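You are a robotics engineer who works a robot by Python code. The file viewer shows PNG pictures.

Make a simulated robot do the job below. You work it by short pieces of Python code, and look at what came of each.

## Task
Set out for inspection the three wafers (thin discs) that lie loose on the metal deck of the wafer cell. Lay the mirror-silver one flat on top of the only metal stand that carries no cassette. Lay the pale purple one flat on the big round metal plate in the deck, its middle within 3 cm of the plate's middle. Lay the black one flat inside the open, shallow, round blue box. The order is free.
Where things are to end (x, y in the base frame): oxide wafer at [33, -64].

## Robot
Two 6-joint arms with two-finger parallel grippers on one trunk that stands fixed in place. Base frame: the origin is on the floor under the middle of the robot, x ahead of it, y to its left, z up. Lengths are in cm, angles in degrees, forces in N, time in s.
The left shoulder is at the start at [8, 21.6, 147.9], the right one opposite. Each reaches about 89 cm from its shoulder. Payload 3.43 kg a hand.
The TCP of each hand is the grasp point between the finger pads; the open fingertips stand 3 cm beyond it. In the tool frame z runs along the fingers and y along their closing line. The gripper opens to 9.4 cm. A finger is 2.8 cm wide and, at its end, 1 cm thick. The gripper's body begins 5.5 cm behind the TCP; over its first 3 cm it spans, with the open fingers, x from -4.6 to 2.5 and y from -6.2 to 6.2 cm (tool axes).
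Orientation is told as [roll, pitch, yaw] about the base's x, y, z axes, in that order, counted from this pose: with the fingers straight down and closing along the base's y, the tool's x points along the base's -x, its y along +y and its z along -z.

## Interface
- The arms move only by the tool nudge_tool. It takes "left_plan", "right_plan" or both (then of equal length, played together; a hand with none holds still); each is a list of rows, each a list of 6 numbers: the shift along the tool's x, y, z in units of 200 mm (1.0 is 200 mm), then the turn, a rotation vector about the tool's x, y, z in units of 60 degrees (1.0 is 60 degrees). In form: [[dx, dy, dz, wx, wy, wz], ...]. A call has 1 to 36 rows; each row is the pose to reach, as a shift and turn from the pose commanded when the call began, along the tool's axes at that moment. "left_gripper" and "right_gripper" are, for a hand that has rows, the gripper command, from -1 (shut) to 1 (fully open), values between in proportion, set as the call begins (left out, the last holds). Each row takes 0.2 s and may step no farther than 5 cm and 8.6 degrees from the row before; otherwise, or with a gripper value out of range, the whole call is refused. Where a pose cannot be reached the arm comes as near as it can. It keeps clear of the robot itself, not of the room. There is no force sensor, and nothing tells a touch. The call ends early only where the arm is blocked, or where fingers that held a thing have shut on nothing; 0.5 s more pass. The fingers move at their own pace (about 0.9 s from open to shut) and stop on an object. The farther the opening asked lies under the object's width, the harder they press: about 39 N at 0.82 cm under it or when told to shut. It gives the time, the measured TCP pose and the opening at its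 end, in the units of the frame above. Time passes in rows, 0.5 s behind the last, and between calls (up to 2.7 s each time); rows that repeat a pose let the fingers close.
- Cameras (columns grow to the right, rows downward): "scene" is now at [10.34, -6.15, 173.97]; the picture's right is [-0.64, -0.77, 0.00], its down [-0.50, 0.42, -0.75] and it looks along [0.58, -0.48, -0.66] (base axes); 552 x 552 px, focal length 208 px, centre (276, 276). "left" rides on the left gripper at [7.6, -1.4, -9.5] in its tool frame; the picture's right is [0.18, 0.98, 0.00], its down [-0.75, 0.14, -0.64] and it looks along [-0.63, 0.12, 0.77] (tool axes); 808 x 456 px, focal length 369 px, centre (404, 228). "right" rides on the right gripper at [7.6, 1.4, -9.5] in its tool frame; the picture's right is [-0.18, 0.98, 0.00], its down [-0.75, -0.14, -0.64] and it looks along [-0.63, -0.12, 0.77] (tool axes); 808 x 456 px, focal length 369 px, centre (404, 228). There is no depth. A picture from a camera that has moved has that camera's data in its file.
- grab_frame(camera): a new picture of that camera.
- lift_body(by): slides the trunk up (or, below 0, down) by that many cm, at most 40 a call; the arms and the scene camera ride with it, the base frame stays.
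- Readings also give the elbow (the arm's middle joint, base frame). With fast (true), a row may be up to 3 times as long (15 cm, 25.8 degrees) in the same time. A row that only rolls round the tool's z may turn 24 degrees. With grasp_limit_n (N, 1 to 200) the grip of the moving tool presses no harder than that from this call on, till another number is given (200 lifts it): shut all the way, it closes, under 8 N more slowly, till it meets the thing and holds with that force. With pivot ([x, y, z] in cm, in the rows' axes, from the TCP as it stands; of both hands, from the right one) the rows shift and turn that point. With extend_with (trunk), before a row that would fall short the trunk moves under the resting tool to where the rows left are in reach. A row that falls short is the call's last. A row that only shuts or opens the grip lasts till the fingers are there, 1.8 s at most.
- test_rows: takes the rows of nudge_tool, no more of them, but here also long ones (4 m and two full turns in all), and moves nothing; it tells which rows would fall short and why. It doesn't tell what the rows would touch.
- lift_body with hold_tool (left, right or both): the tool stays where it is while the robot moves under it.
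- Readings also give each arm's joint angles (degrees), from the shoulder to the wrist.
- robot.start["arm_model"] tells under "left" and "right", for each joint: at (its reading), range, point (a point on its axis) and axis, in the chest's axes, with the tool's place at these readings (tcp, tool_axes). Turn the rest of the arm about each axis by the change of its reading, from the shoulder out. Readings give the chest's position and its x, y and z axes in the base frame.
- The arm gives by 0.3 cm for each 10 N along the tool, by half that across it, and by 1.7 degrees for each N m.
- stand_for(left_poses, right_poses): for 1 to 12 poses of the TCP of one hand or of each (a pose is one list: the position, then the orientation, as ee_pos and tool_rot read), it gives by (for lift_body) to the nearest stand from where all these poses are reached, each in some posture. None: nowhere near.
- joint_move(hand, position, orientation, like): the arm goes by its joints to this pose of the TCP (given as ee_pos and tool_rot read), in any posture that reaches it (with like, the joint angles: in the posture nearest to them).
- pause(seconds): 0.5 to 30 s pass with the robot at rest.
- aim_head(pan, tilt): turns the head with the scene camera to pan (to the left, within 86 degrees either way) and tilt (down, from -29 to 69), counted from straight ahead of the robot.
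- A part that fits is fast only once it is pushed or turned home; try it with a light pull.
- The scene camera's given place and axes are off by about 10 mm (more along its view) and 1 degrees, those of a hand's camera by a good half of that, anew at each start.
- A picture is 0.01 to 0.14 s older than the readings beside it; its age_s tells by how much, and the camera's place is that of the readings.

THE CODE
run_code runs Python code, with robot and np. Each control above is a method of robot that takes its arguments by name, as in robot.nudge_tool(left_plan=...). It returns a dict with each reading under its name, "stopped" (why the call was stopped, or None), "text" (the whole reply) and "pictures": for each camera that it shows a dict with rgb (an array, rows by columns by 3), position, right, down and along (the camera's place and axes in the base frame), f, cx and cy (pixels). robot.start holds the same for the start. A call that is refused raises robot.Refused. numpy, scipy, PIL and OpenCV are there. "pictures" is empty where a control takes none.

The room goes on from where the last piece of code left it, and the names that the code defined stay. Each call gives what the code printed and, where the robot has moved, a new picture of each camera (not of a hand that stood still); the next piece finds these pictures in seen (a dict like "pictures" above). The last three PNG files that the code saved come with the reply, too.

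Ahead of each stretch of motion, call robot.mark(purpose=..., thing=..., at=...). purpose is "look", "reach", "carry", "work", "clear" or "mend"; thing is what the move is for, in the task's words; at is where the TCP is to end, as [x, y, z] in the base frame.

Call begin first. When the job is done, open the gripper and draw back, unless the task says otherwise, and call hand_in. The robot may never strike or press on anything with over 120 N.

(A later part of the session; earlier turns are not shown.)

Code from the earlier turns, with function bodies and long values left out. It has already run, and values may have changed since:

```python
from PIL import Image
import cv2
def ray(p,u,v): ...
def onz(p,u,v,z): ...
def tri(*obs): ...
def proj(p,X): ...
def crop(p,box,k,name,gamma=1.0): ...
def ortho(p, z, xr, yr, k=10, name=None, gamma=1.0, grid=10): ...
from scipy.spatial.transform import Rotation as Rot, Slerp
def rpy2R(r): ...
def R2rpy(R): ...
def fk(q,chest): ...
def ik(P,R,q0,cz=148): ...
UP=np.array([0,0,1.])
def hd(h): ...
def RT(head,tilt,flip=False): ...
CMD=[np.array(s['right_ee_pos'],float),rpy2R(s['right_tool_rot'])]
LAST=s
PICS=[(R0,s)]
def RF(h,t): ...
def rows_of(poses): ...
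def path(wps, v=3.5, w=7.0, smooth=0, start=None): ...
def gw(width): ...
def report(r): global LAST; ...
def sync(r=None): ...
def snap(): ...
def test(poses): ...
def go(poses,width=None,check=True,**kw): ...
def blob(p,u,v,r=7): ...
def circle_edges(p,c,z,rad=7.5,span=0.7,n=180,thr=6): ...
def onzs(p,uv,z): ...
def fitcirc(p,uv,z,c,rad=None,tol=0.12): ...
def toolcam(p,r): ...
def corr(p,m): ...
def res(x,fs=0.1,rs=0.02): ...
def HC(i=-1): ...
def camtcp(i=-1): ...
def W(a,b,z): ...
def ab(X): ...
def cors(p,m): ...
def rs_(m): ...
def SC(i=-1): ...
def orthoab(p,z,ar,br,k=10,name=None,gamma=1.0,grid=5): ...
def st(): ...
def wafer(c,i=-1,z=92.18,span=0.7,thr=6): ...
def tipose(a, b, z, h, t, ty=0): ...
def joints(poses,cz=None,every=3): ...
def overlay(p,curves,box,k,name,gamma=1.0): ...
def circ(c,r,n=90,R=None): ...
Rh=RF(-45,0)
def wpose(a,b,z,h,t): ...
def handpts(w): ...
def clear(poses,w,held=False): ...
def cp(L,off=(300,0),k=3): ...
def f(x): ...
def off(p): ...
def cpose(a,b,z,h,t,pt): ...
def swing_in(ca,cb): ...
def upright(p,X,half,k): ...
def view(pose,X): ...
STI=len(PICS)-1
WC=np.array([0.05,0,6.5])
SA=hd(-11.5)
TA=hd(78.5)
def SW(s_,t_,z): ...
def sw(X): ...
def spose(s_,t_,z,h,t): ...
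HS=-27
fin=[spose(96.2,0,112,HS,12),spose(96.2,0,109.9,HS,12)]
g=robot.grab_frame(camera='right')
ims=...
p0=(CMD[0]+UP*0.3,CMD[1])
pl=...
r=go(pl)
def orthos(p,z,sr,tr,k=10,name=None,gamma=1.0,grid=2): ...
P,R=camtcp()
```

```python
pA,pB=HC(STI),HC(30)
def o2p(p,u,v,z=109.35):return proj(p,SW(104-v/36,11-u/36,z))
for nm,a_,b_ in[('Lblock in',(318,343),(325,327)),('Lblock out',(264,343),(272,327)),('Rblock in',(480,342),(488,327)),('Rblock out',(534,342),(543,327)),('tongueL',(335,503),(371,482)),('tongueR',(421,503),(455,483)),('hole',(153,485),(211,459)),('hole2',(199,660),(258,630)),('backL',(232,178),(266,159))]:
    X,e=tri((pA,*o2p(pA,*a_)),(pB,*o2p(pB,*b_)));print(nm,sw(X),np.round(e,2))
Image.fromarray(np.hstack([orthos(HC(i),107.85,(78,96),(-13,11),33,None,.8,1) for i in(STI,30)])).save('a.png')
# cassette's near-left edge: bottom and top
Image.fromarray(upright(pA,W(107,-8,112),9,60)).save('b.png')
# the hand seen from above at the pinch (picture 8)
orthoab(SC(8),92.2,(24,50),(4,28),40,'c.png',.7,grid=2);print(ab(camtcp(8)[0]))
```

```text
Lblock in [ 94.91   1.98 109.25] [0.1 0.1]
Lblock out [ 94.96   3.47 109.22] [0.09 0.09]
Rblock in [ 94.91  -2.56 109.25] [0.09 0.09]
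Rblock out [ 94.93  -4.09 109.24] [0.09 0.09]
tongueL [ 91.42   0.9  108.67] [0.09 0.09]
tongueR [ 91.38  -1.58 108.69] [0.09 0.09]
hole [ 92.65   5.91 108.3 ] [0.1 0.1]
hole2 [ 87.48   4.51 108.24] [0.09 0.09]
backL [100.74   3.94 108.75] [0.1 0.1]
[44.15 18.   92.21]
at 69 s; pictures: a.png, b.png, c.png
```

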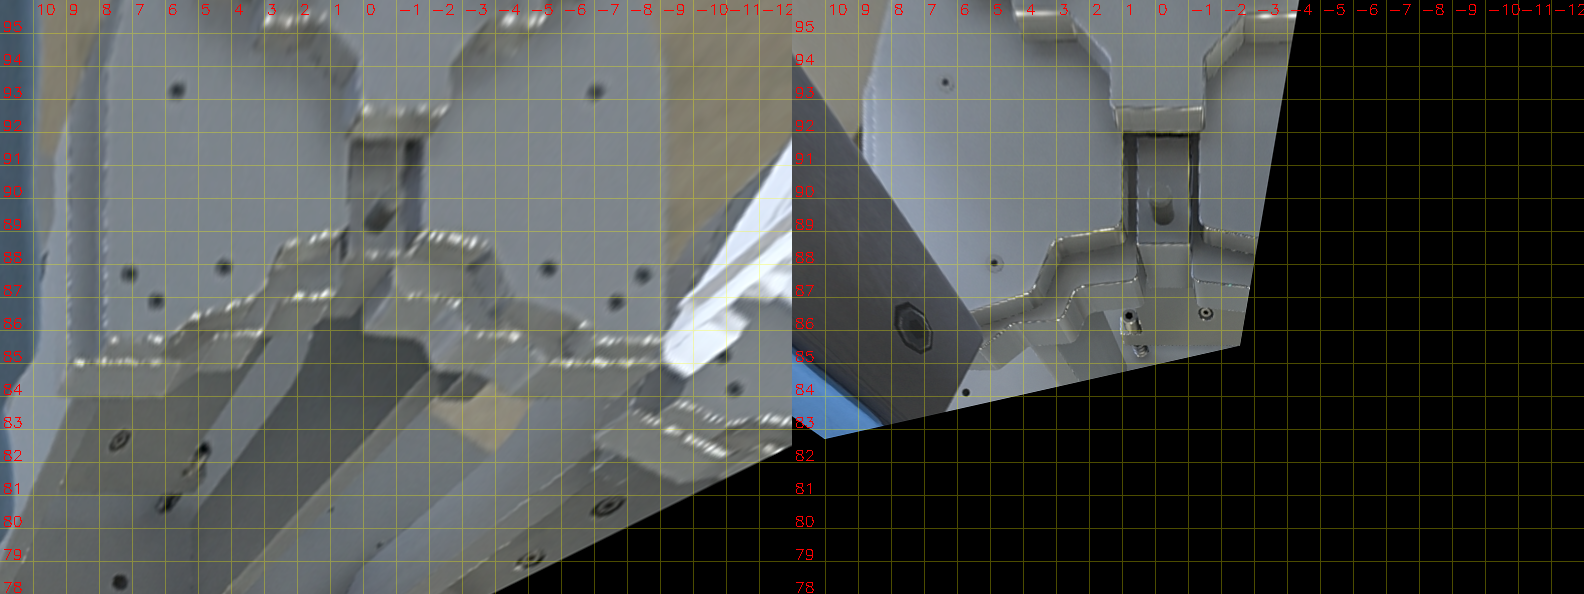

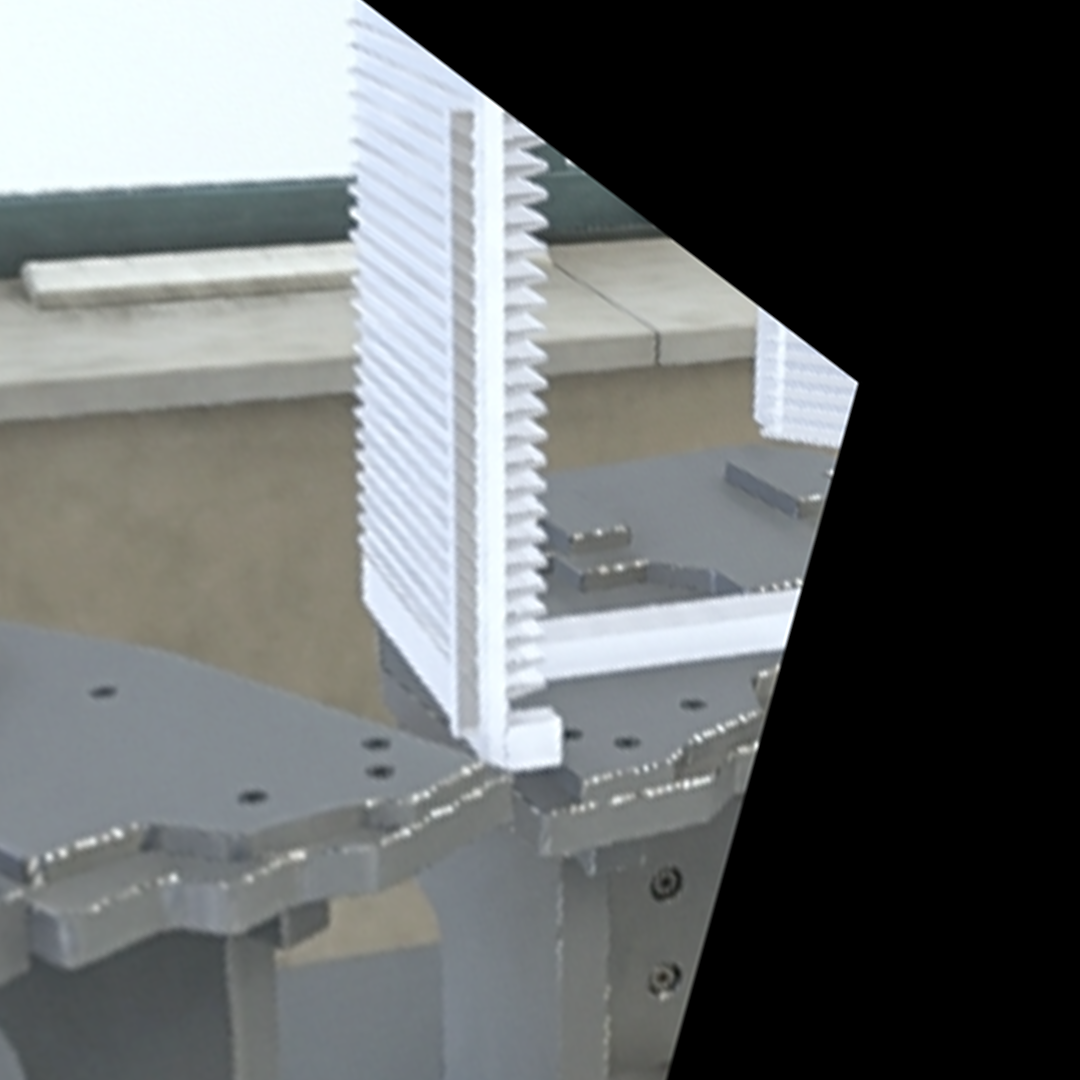

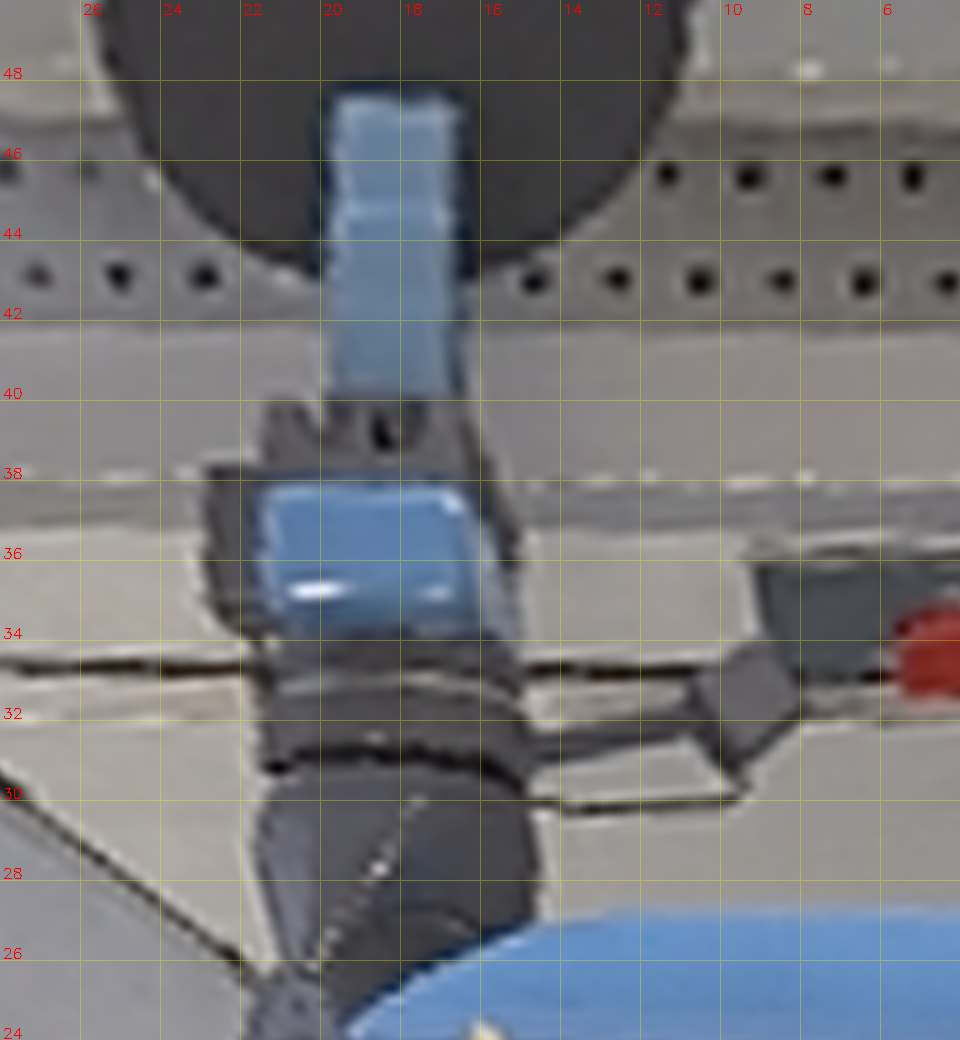

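```python
HS=-20
fin=[spose(96.3,-0.3,112.5,HS,12),spose(96.65,-0.3,110.0,HS,12)]
joints([tuple(CMD)]+fin,123,every=1)
r=robot.lift_body(by=-8,hold_tool='right');report(r);snap();st();print(r['text'])
```

```text
0 [  39.   62.    0.   56.   18.  -41. -109.] 0.0 elbow ab [ 55.  -6. 109.] wrist ab [ 84.  -3. 121.]
1 [  41.   68.    0.   37.   38.  -34. -129.] 0.0 elbow ab [ 56.  -7. 113.] wrist ab [ 87.  -5. 118.]
2 [  41.   69.    0.   32.   43.  -31. -135.] 0.0 elbow ab [ 56.  -7. 113.] wrist ab [ 88.  -5. 116.]
t 70.7 stopped None pos [ 75.29 -70.63 116.8 ] err [0.02 0.21 0.  ] roterr [-0.32  0.07 -0.22] w 0.44 q [38.8, 62.1, 0.0, 56.0, 16.7, -41.0, -108.6] chest 122.94
pic 31
camtcp ab [103.34   3.24 117.  ] err ab [0.01 0.11 0.2 ] read err [-0.14  0.16  0.  ] rot ab [-0.24 -0.18 -0.35]
time: 70.7
left_ee_pos: [28.62, 21.57, 92.1]
left_tool_rot: [0.2, -88.9, -0.2]
left_width: 9.38
left_joint angles: [0.0, -62.0, 0.0, 140.3, -0.1, 10.6, 0.1]
left_elbow: [-22.2, 21.61, 102.65]
right_ee_pos: [75.29, -70.63, 116.8]
right_tool_rot: [-78.5, 3.5, 63.1]
right_width: 0.44
right_joint angles: [38.8, 62.1, 0.0, 56.0, 16.7, -41.0, -108.6]
right_elbow: [34.3, -42.66, 109.3]
trunk travel left (down, up): [-56.1, 27.9]
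chest position: [-0.18, 0.05, 122.94]
chest axes: [[1.0, 0.0, -0.0001], [0.0, 1.0, 0.0001], [0.0001, -0.0001, 1.0]]
head pan, tilt: [-40.1, 41.2]
at 71 s; pictures: scene, left
```

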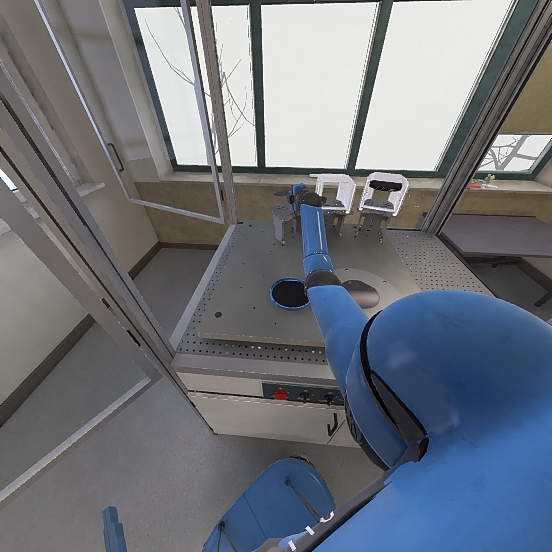

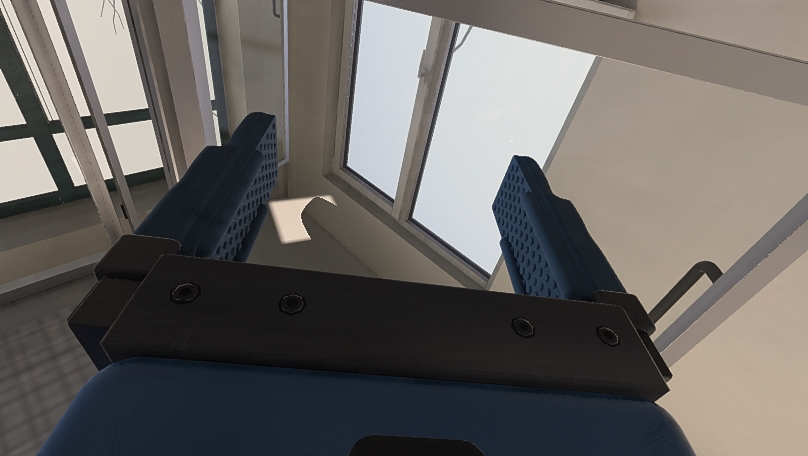

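```python
CMD[0]=CMD[0]+W(0,0.1,0.12)
pl=path([spose(96.0,-0.3,112.8,HS,12),spose(96.5,-0.3,110.8,HS,12)],v=1.4,smooth=.8)
r=go(pl);st()
P,R=camtcp();print('wafer centre',sw(P+R@WC),'tip underside',sw(P+R@[0,1.25,2.9]))
FE=np.array([SW(*x) for x in[(95.07,2.0,109.25),(95.1,3.5,109.25),(95.07,-2.56,109.25),(95.07,-4.09,109.25),(91.55,.9,108.69),(91.55,-1.58,108.69),(92.8,5.95,108.29),(87.6,4.55,108.25),(98.5,2,109.25),(98.5,-2.56,109.25),(100.9,3.94,108.75)]])
def mark_up(p,X,half,k,pts):
    im=upright(p,X,half,k);d=X-p['position'];D=np.linalg.norm(d);d/=D;r_=np.cross(d,UP);r_/=np.linalg.norm(r_);u_=np.cross(r_,d)
    for q in pts:
        e=q-p['position'];e=e*D/(e@d);cv2.circle(im,(int((e@r_+half)*k),int((half-e@u_)*k)),3,(255,0,0),1)
    return im
Image.fromarray(mark_up(HC(),SW(93,0,109.5),9,85,FE)[300:1250]).save('a.png')
crop(SC(),(255,160,345,260),10,'b.png',.8)
```

```text
6 every row is in reach
t 72.3 stopped None pos [ 77.54 -72.15 112.09] err [ 0.19  0.21 -0.05] roterr [-0.37  0.27  0.11] w 0.44 q [40.9, 68.5, 0.0, 34.0, 40.8, -31.9, -132.9] chest 122.94
pic 32
camtcp ab [105.8    3.74 112.22] err ab [-0.06  0.21  0.08] read err [-0.01  0.29 -0.05] rot ab [-0.41 -0.02  0.02]
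wafer centre [ 96.57  -0.1  110.86] tip underside [ 92.83   0.48 110.39]
at 72 s; pictures: scene, right, a.png, b.png
```

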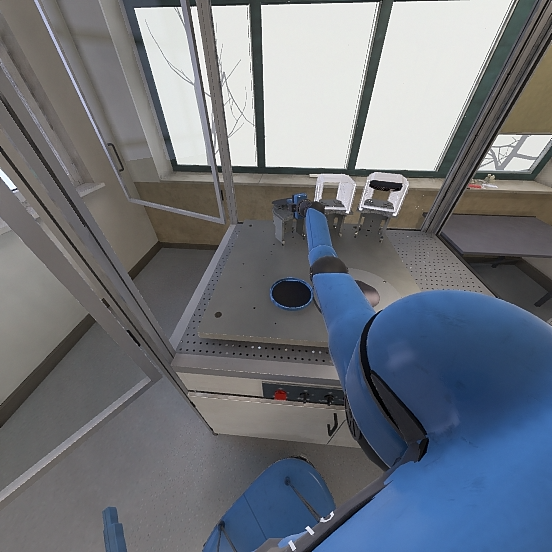

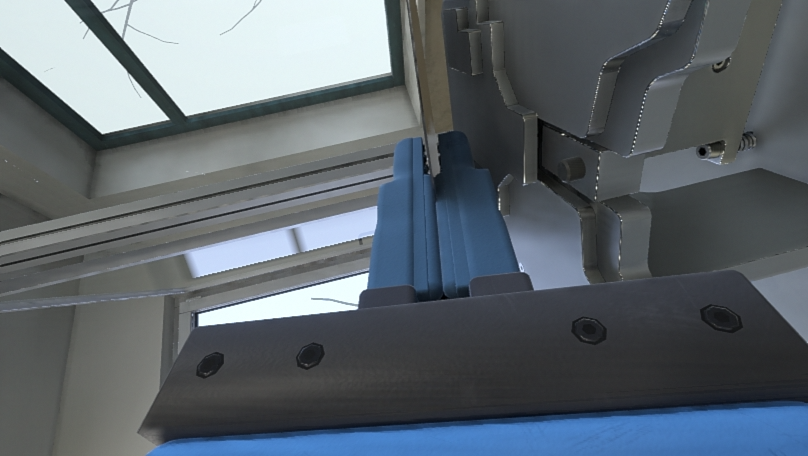

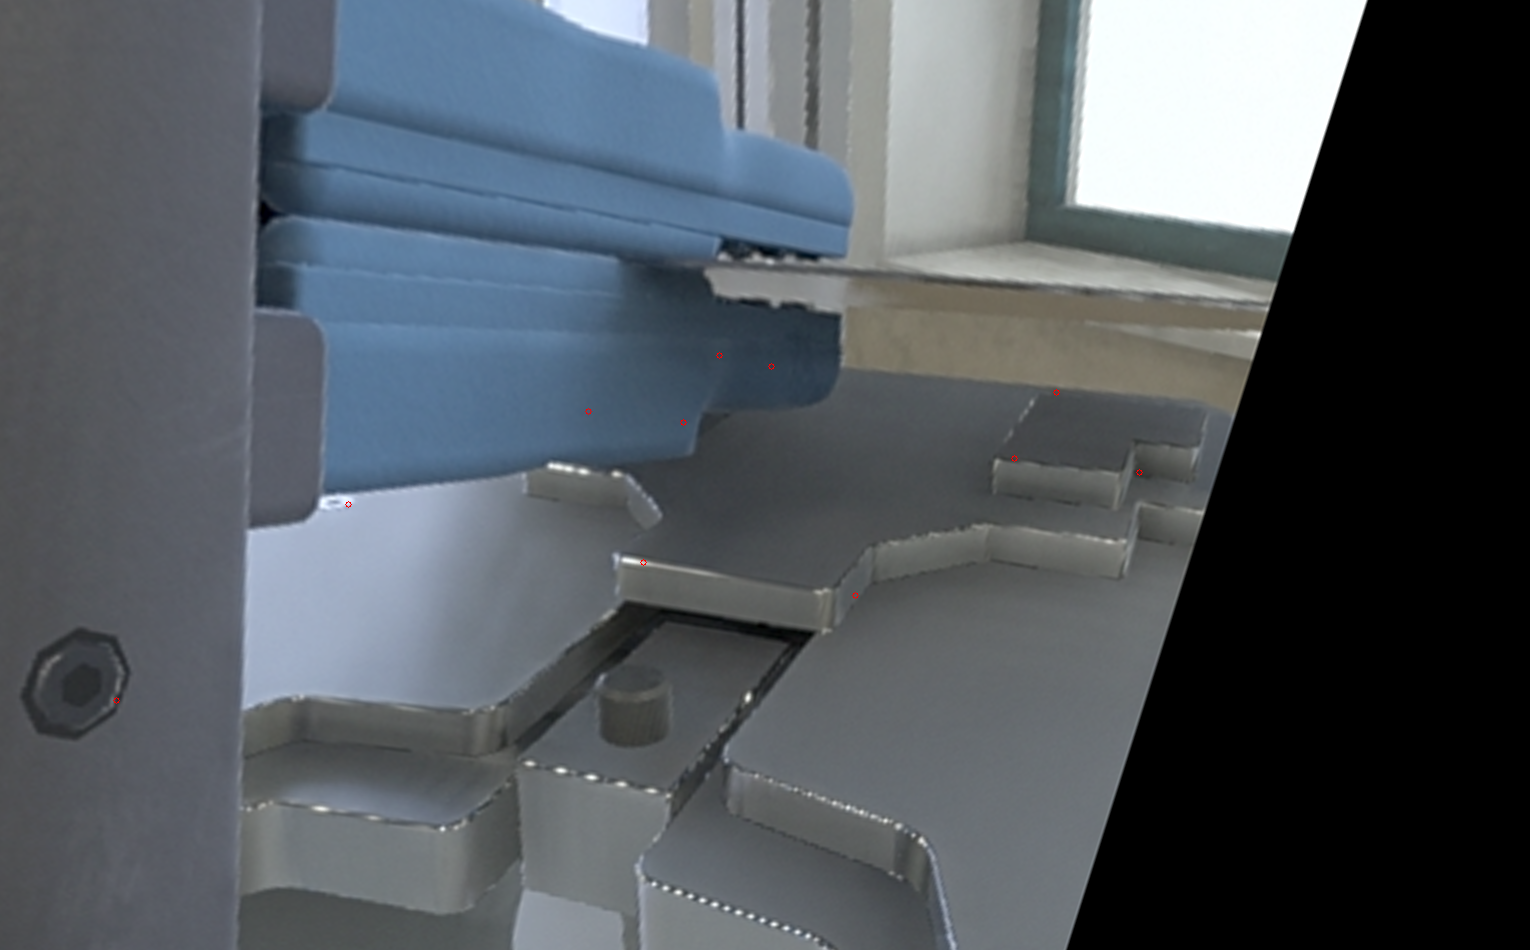

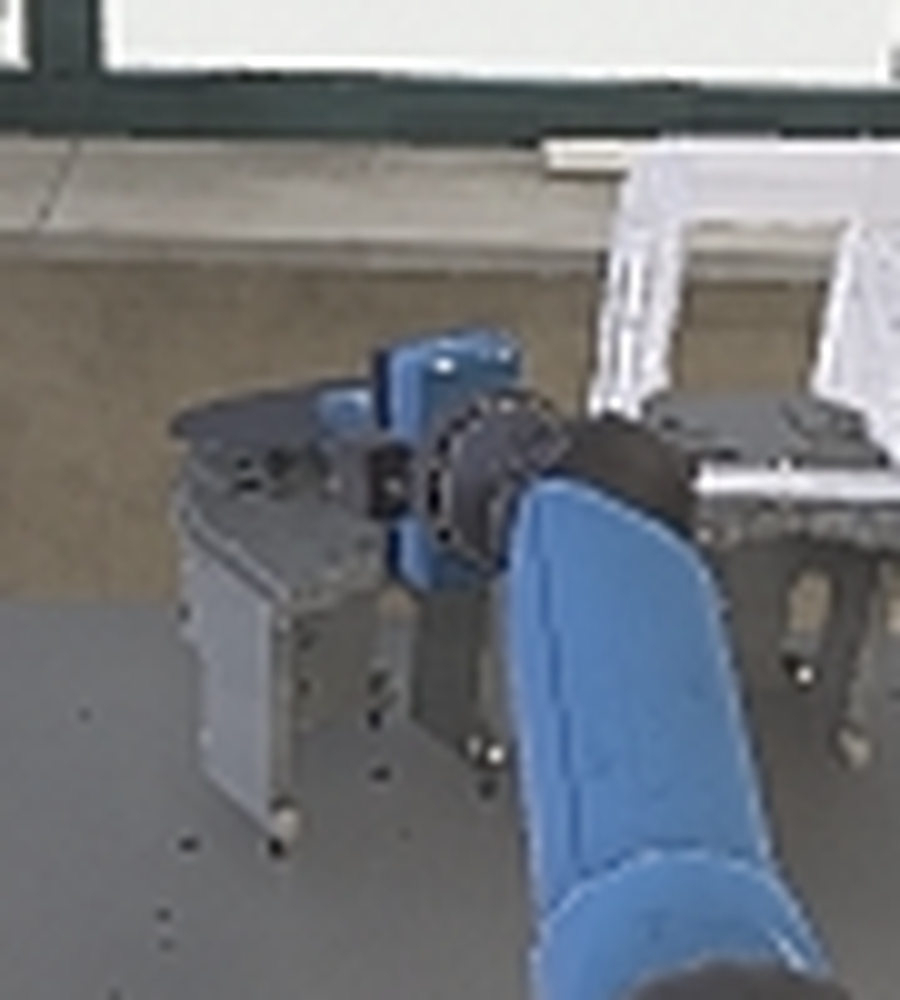

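```python
pl=path([(CMD[0]+SA*0.1-UP*0.95,CMD[1])],v=0.5)
r=go(pl);st();P,R=camtcp();print('wafer centre',sw(P+R@WC))
i1=mark_up(HC(),SW(93,0,109.5),9,85,FE)[400:1000]
assert abs((P-CMD[0])[2])<0.3
r=go([(CMD[0],CMD[1])],width=1.3);st();P,R=camtcp();print('tip underside',sw(P+R@[0,r['right_width']/2+1.05,2.9]))
i2=mark_up(HC(),SW(93,0,109.5),9,85,FE)[400:1000]
Image.fromarray(np.vstack([i1,i2])).save('a.png')
```

```text
4 every row is in reach
t 73.4 stopped None pos [ 77.44 -72.36 111.23] err [-0.    0.02  0.04] roterr [-0.37  0.27  0.11] w 0.44 q [40.9, 68.5, 0.0, 32.3, 42.7, -30.7, -135.2] chest 122.94
pic 33
camtcp ab [105.94   3.59 111.31] err ab [-0.    0.02  0.12] read err [-0.02  0.01  0.04] rot ab [-0.36 -0.03  0.08]
wafer centre [ 96.6   -0.28 109.96]
1 every row is in reach
t 74.4 stopped None pos [ 77.45 -72.39 111.28] err [ 0.01 -0.01  0.09] roterr [-0.37  0.27  0.11] w 1.36 q [40.9, 68.6, 0.0, 32.1, 42.7, -30.7, -135.2] chest 122.94
pic 34
camtcp ab [105.96   3.57 111.36] err ab [ 0.02 -0.01  0.17] read err [ 0.01 -0.    0.09] rot ab [-0.35 -0.01  0.07]
tip underside [ 92.77   0.26 109.06]
at 74 s; pictures: scene, right, a.png
```

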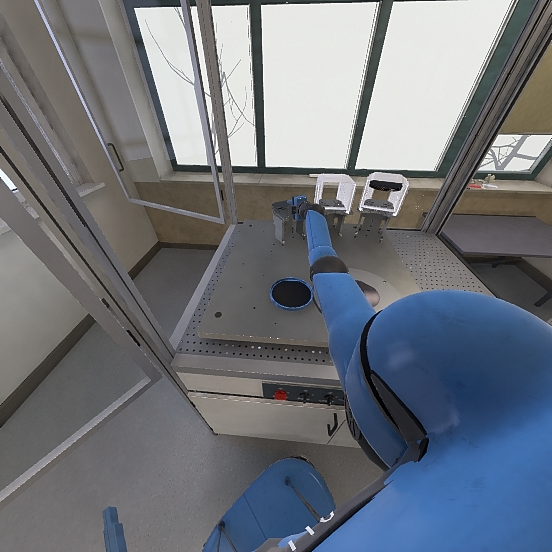

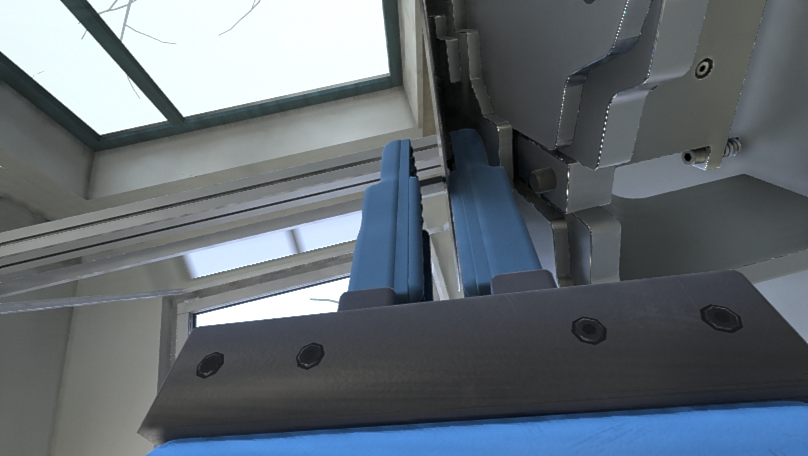

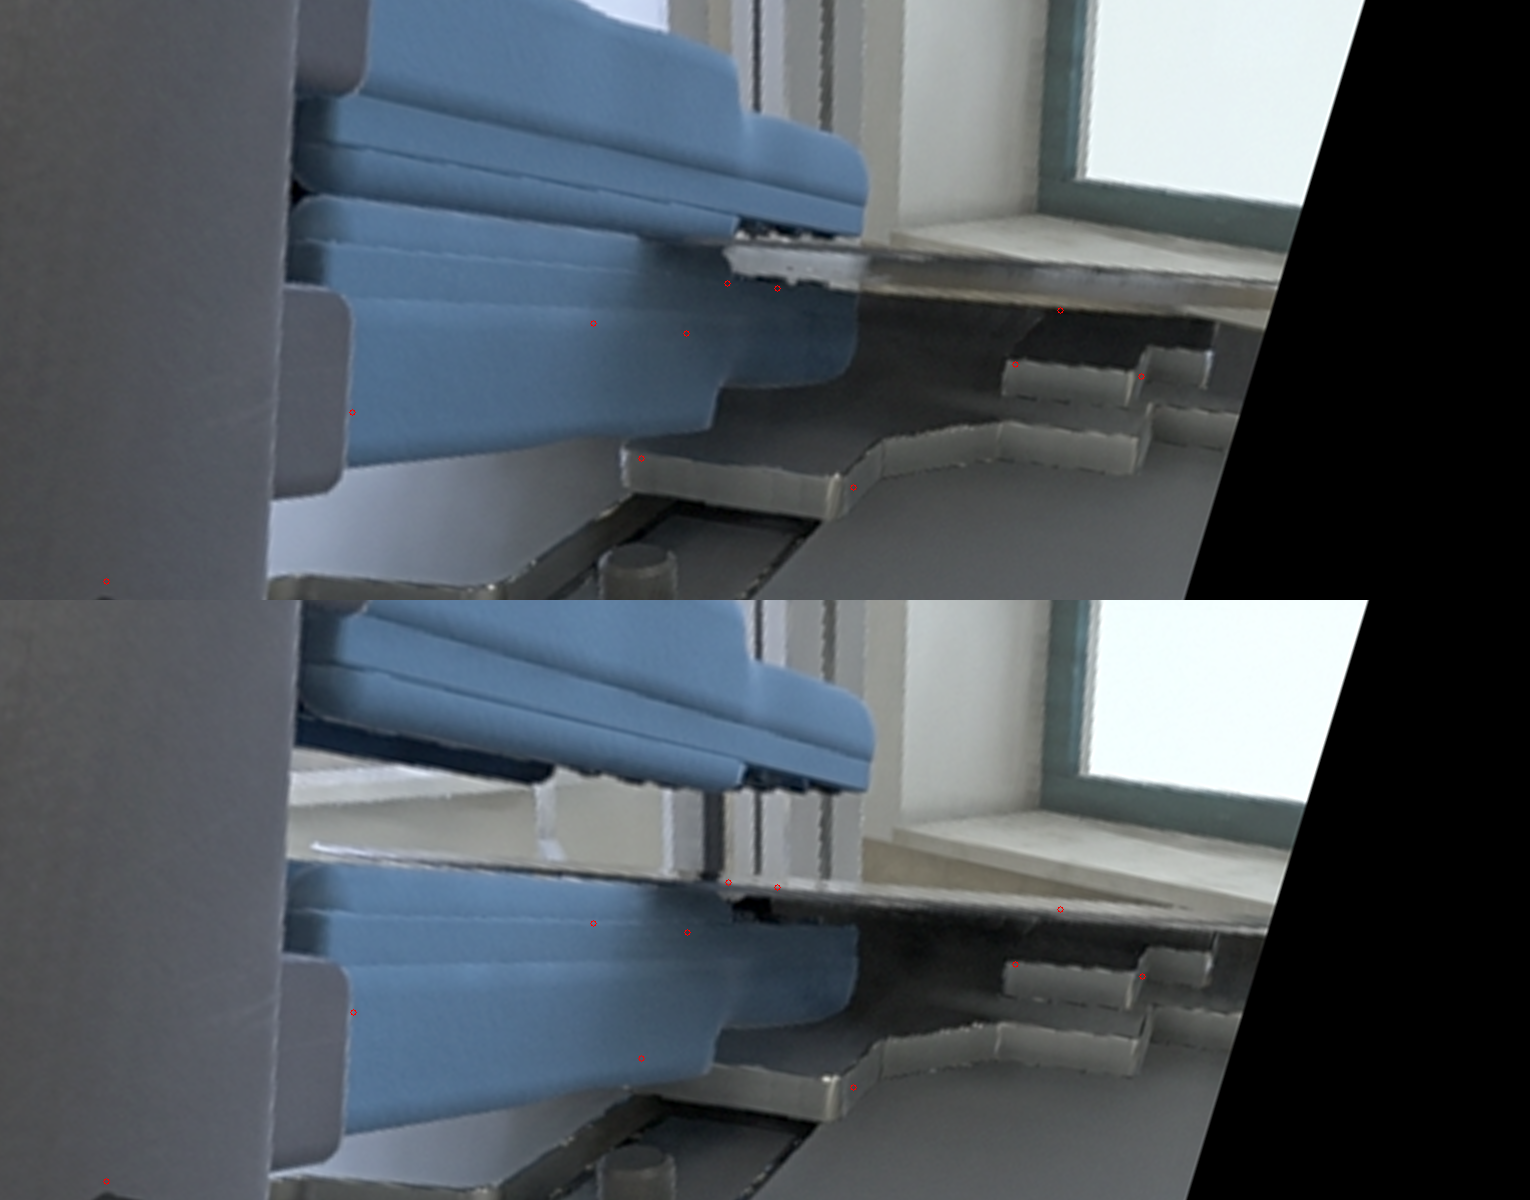

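```python
U=hd(HS)
robot.mark(purpose='clear',thing='mirror-silver wafer',at=list(CMD[0]-U*6))
pl=path([(CMD[0]-U*2.0-UP*0.1,CMD[1])],v=0.5)
r=go(pl);st();P,R=camtcp();print('tip underside',sw(P+R@[0,r['right_width']/2+1.05,2.9]))
def tcirc(s_,t_,beta,n=60,piv=98.5):
    R=Rot.from_rotvec(TA*np.radians(beta)).as_matrix()@RF(HS,0)
    return circ(SW(s_,t_,109.3+(piv-s_)*np.tan(np.radians(beta))),7.49,n,R)
Image.fromarray(np.vstack([mark_up(HC(),SW(93,0,109.5),9,85,[])[400:1000],mark_up(HC(),SW(93,0,109.5),9,85,tcirc(96.65,-.25,8.3))[400:1000]])).save('a.png')
```

```text
6 every row is in reach
t 75.9 stopped None pos [ 75.48 -71.66 110.89] err [-0.08  0.04 -0.2 ] roterr [-0.34  0.36  0.11] w 1.36 q [41.6, 61.9, 0.0, 45.6, 37.0, -36.3, -128.2] chest 122.94
pic 35
camtcp ab [104.09   2.64 111.03] err ab [-0.04 -0.09 -0.05] read err [-0.09 -0.03 -0.2 ] rot ab [-0.42  0.02  0.05]
tip underside [ 90.7    0.51 108.73]
at 76 s; pictures: scene, right, a.png
```

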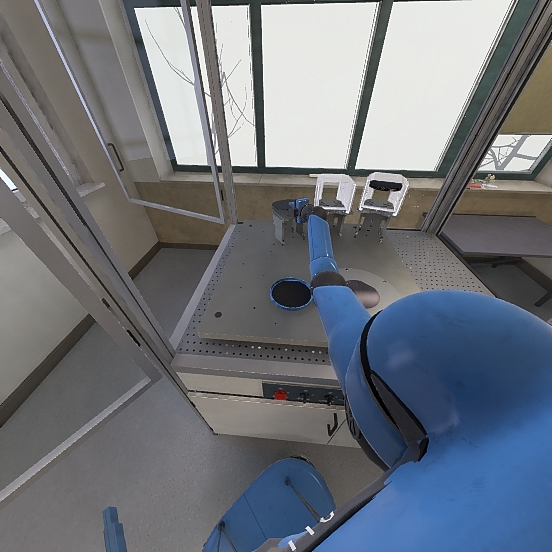

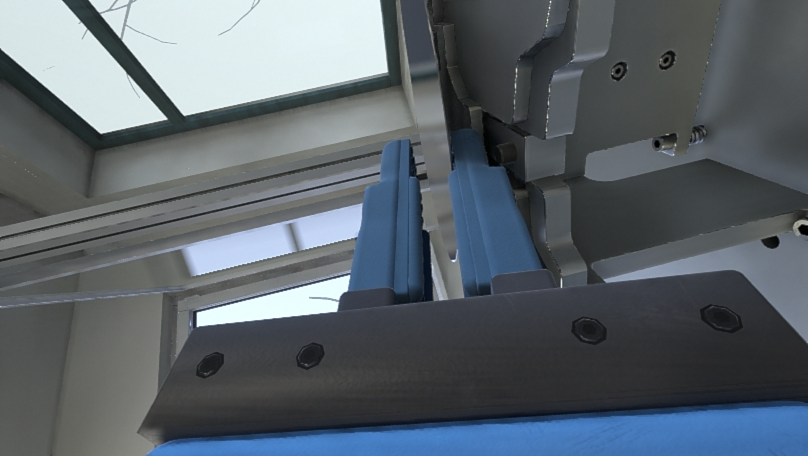

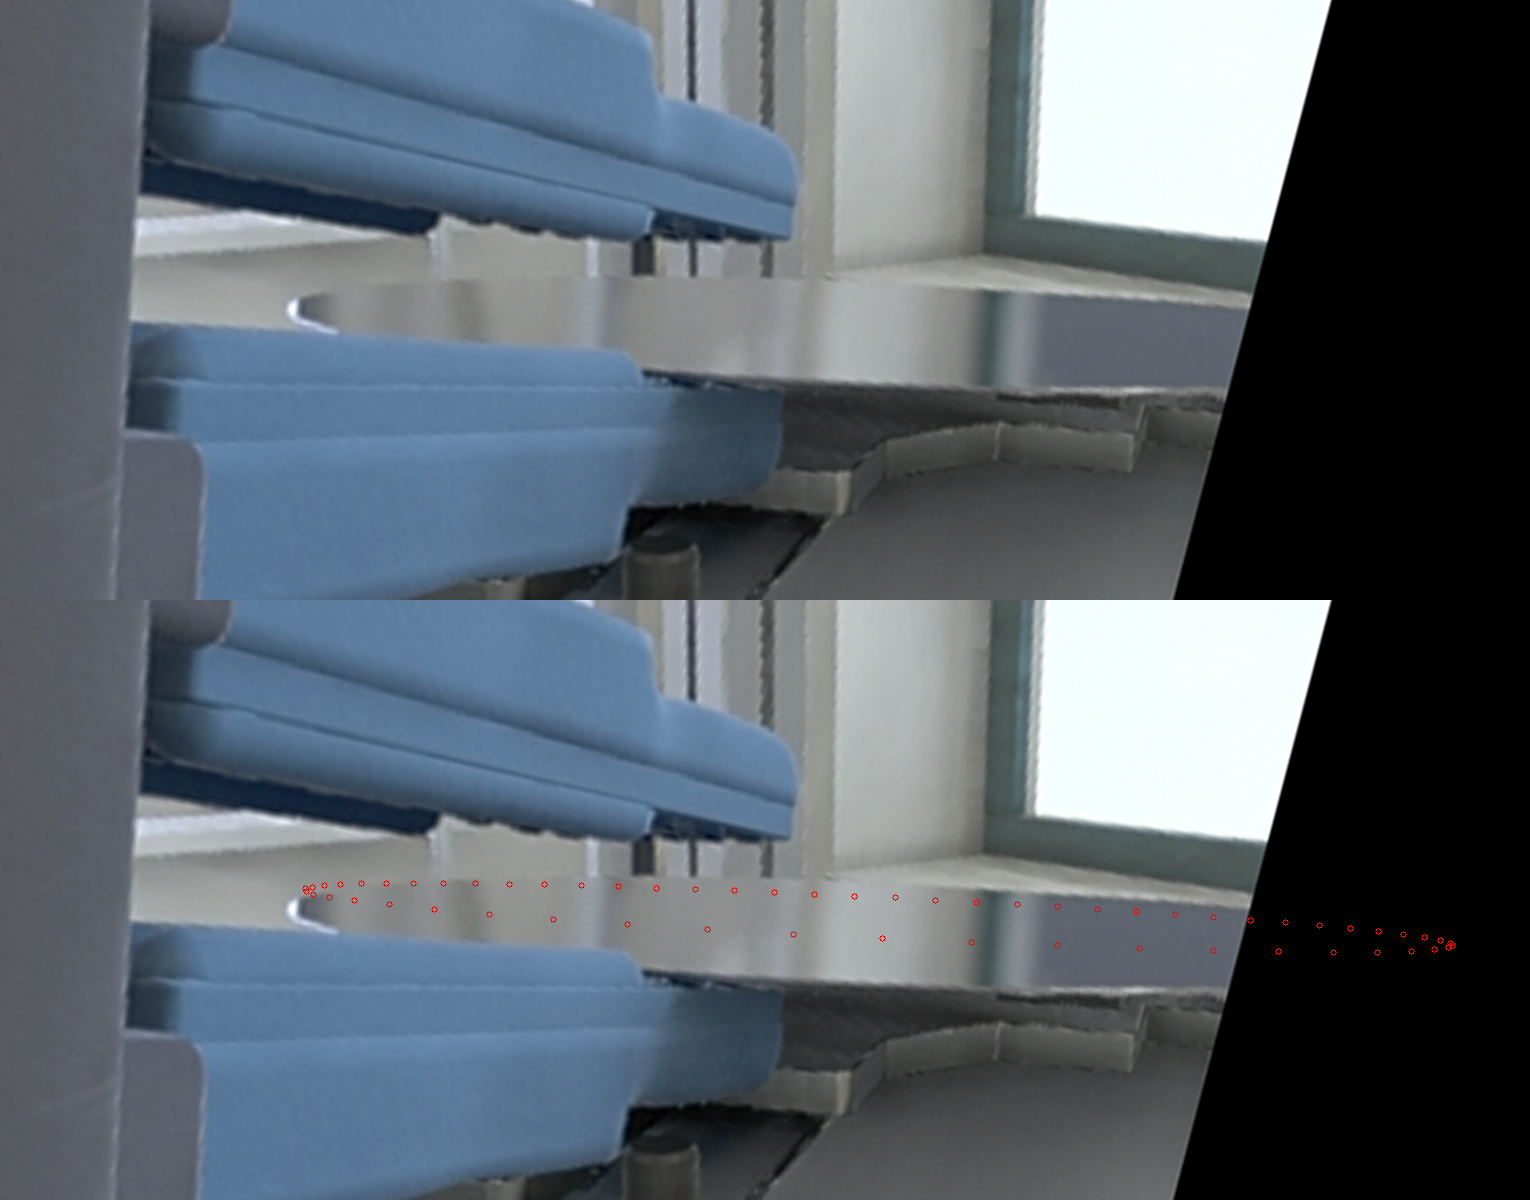

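```python
pl=path([(CMD[0]-U*3.0,CMD[1])],v=0.55)
r=go(pl);st();P,R=camtcp();print('tip underside',sw(P+R@[0,r['right_width']/2+1.05,2.9]))
Image.fromarray(np.vstack([mark_up(HC(),SW(93,0,109.5),9,85,[])[400:1000],mark_up(HC(),SW(93,0,109.5),9,85,tcirc(96.65,-.1,0))[400:1000]])).save('a.png')
```

```text
7 every row is in reach
t 77.7 stopped None pos [ 72.66 -70.62 110.88] err [-0.08  0.05 -0.21] roterr [-0.37  0.27  0.11] w 1.36 q [42.5, 55.2, 0.0, 59.5, 33.3, -42.7, -122.9] chest 122.94
pic 36
camtcp ab [101.28   1.47 110.98] err ab [-0.14  0.   -0.1 ] read err [-0.1  -0.02 -0.21] rot ab [-0.5  -0.07  0.1 ]
tip underside [ 87.7    1.08 108.69]
at 78 s; pictures: scene, right, a.png
```

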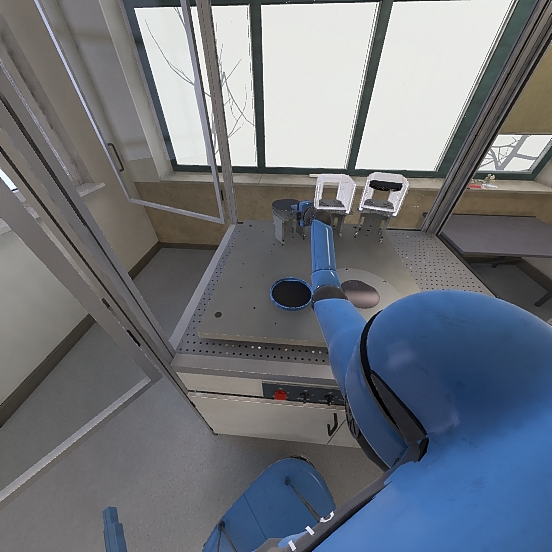

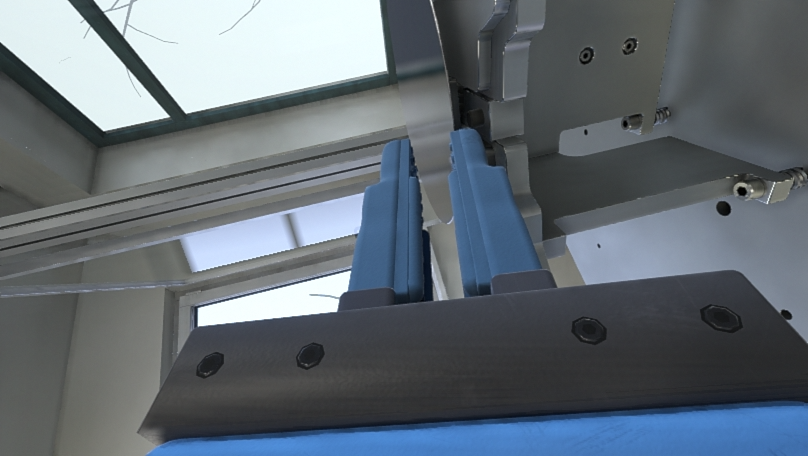

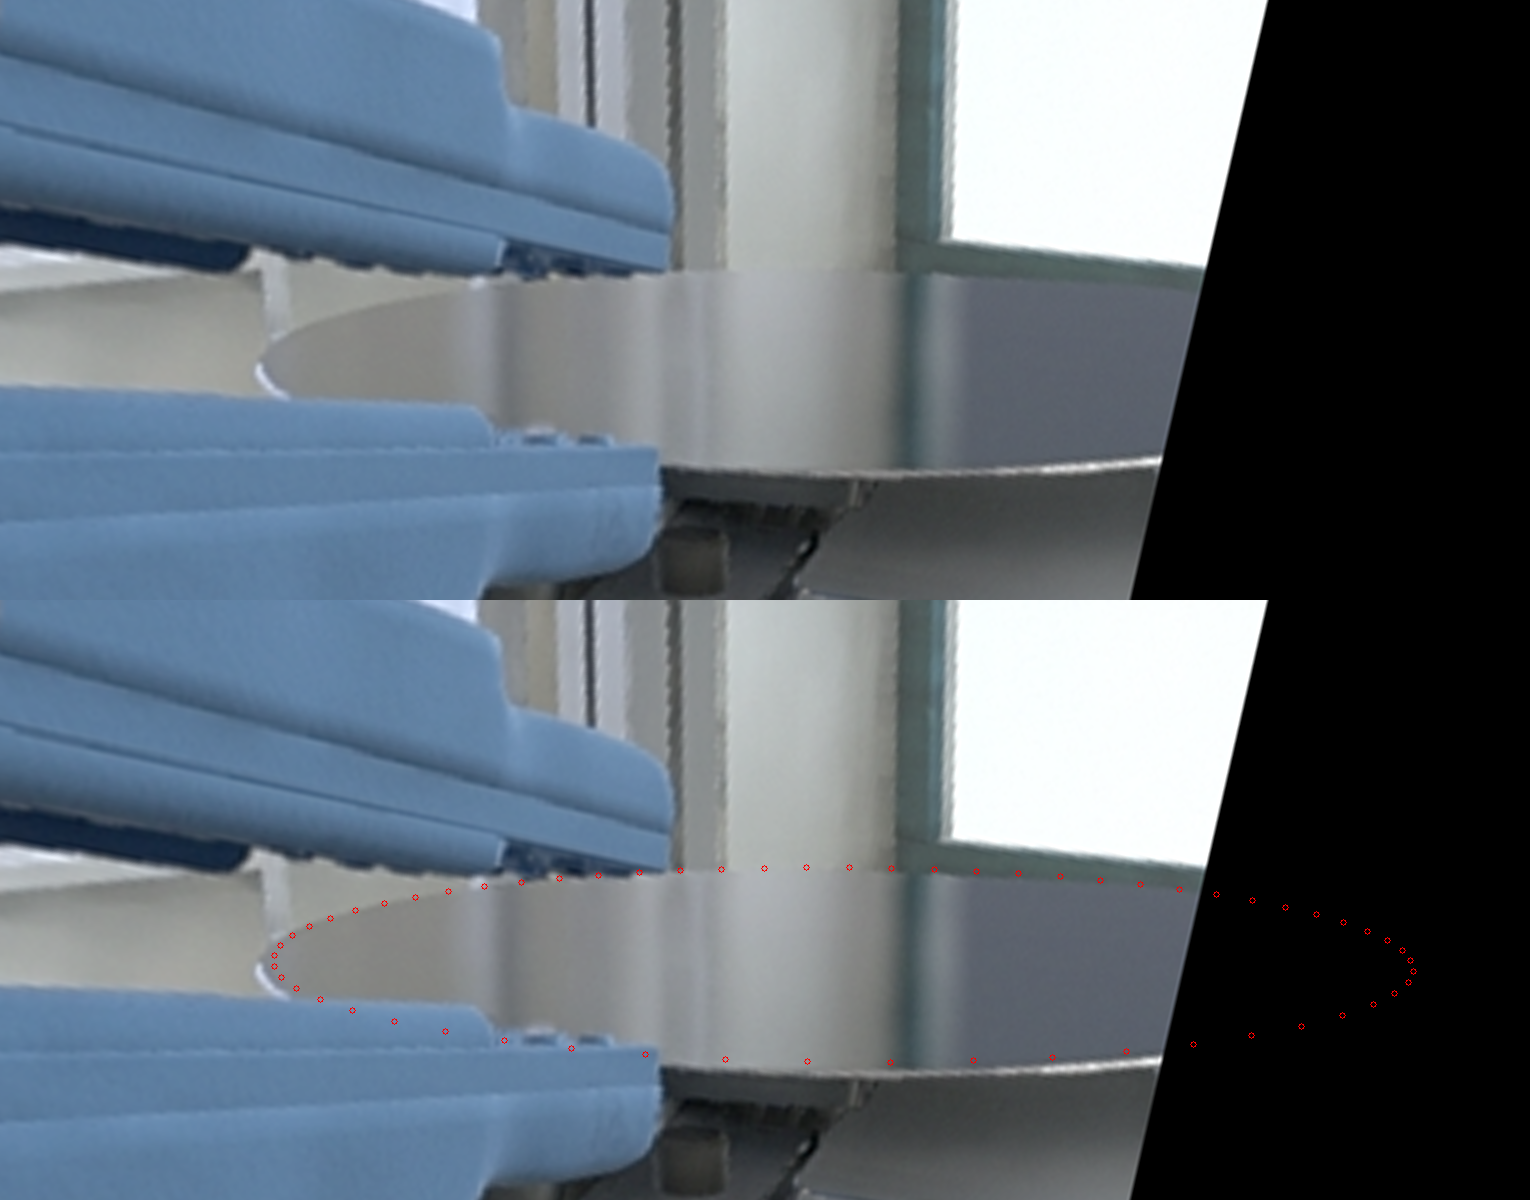

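```python
p1=(CMD[0]-U*3.5+UP*2.5,CMD[1]);p2=(CMD[0]-U*10+UP*11,RF(-28,27))
pl1=path([p1],v=2);pl2=path([p2],v=3,start=p1)
joints(pl1+pl2,every=1)
q=LAST['right_joint angles'];ez=min(ik(P,R,q,122.94)[2][3][2] for P,R in pl1+pl2);print('lowest elbow',ez);assert ez>101.5
robot.mark(purpose='clear',thing='mirror-silver wafer',at=list(p2[0]))
r=go(pl1);r=go(pl2,width=9.4);st()
c=ab(SW(96.3,0,0));x,_=wafer(c[:2],z=109.3,thr=3);print(sw([x[0],x[1],0]),x[:2])
Image.fromarray(mark_up(HC(),SW(95,0,108),12,50,tcirc(96.4,-.1,0,36))).save('a.png')
crop(SC(),(230,160,420,330),7,'b.png',.8)
```

```text
0 [  43.   54.    0.   62.   33.  -44. -121.] 0.0 elbow ab [ 53.  -8. 105.] wrist ab [ 83.  -7. 116.]
1 [  43.   53.    0.   66.   32.  -47. -120.] 0.0 elbow ab [ 52.  -9. 104.] wrist ab [ 82.  -8. 117.]
2 [  44.   52.    0.   70.   31.  -49. -118.] 0.0 elbow ab [ 52.  -9. 104.] wrist ab [ 81.  -8. 117.]
3 [  44.   51.    0.   72.   30.  -51. -117.] 0.0 elbow ab [ 52.  -9. 103.] wrist ab [ 80.  -8. 118.]
4 [  44.   52.    0.   75.   28.  -54. -114.] 0.0 elbow ab [ 52.  -9. 103.] wrist ab [ 79.  -8. 119.]
5 [  44.   52.    0.   78.   24.  -60. -110.] 0.0 elbow ab [ 52.  -9. 104.] wrist ab [ 78.  -8. 122.]
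6 [  44.   54.    0.   82.   20.  -67. -105.] 0.0 elbow ab [ 52.  -9. 105.] wrist ab [ 77.  -8. 125.]
7 [  44.   56.    0.   85.   17.  -75. -102.] 0.0 elbow ab [ 53.  -9. 106.] wrist ab [ 76.  -8. 128.]
8 [  43.   58.    0.   86.   15.  -80. -100.] 0.0 elbow ab [ 54.  -9. 107.] wrist ab [ 75.  -8. 130.]
9 [ 43.  59.   0.  87.  14. -84. -99.] 0.0 elbow ab [ 54.  -9. 107.] wrist ab [ 75.  -8. 131.]
lowest elbow 103.22504761251861
4 every row is in reach
t 79.0 stopped None pos [ 69.38 -69.32 113.55] err [-0.08  0.16 -0.04] roterr [-0.37  0.27  0.11] w 1.36 q [43.8, 51.1, 0.0, 73.0, 30.1, -51.2, -117.4] chest 122.94
pic 37
6 every row is in reach
t 80.6 stopped None pos [ 63.24 -67.16 121.85] err [-0.11  0.09 -0.24] roterr [-0.14 -0.04 -0.1 ] w 9.36 q [43.4, 58.4, 0.0, 87.1, 13.7, -83.4, -98.8] chest 122.94
pic 38
camtcp ab [ 92.26  -2.63 121.8 ] err ab [-0.08  0.13 -0.29] read err [-0.14 -0.01 -0.24] rot ab [-0.14 -0.08 -0.12]
wafer ab [111.12   5.96] r 7.48 n 127 sd 0.027 z for r=7.48 109.3
[95.95 -0.16  0.  ] [ 82.79 -74.36]
at 81 s; pictures: scene, right, a.png, b.png
```

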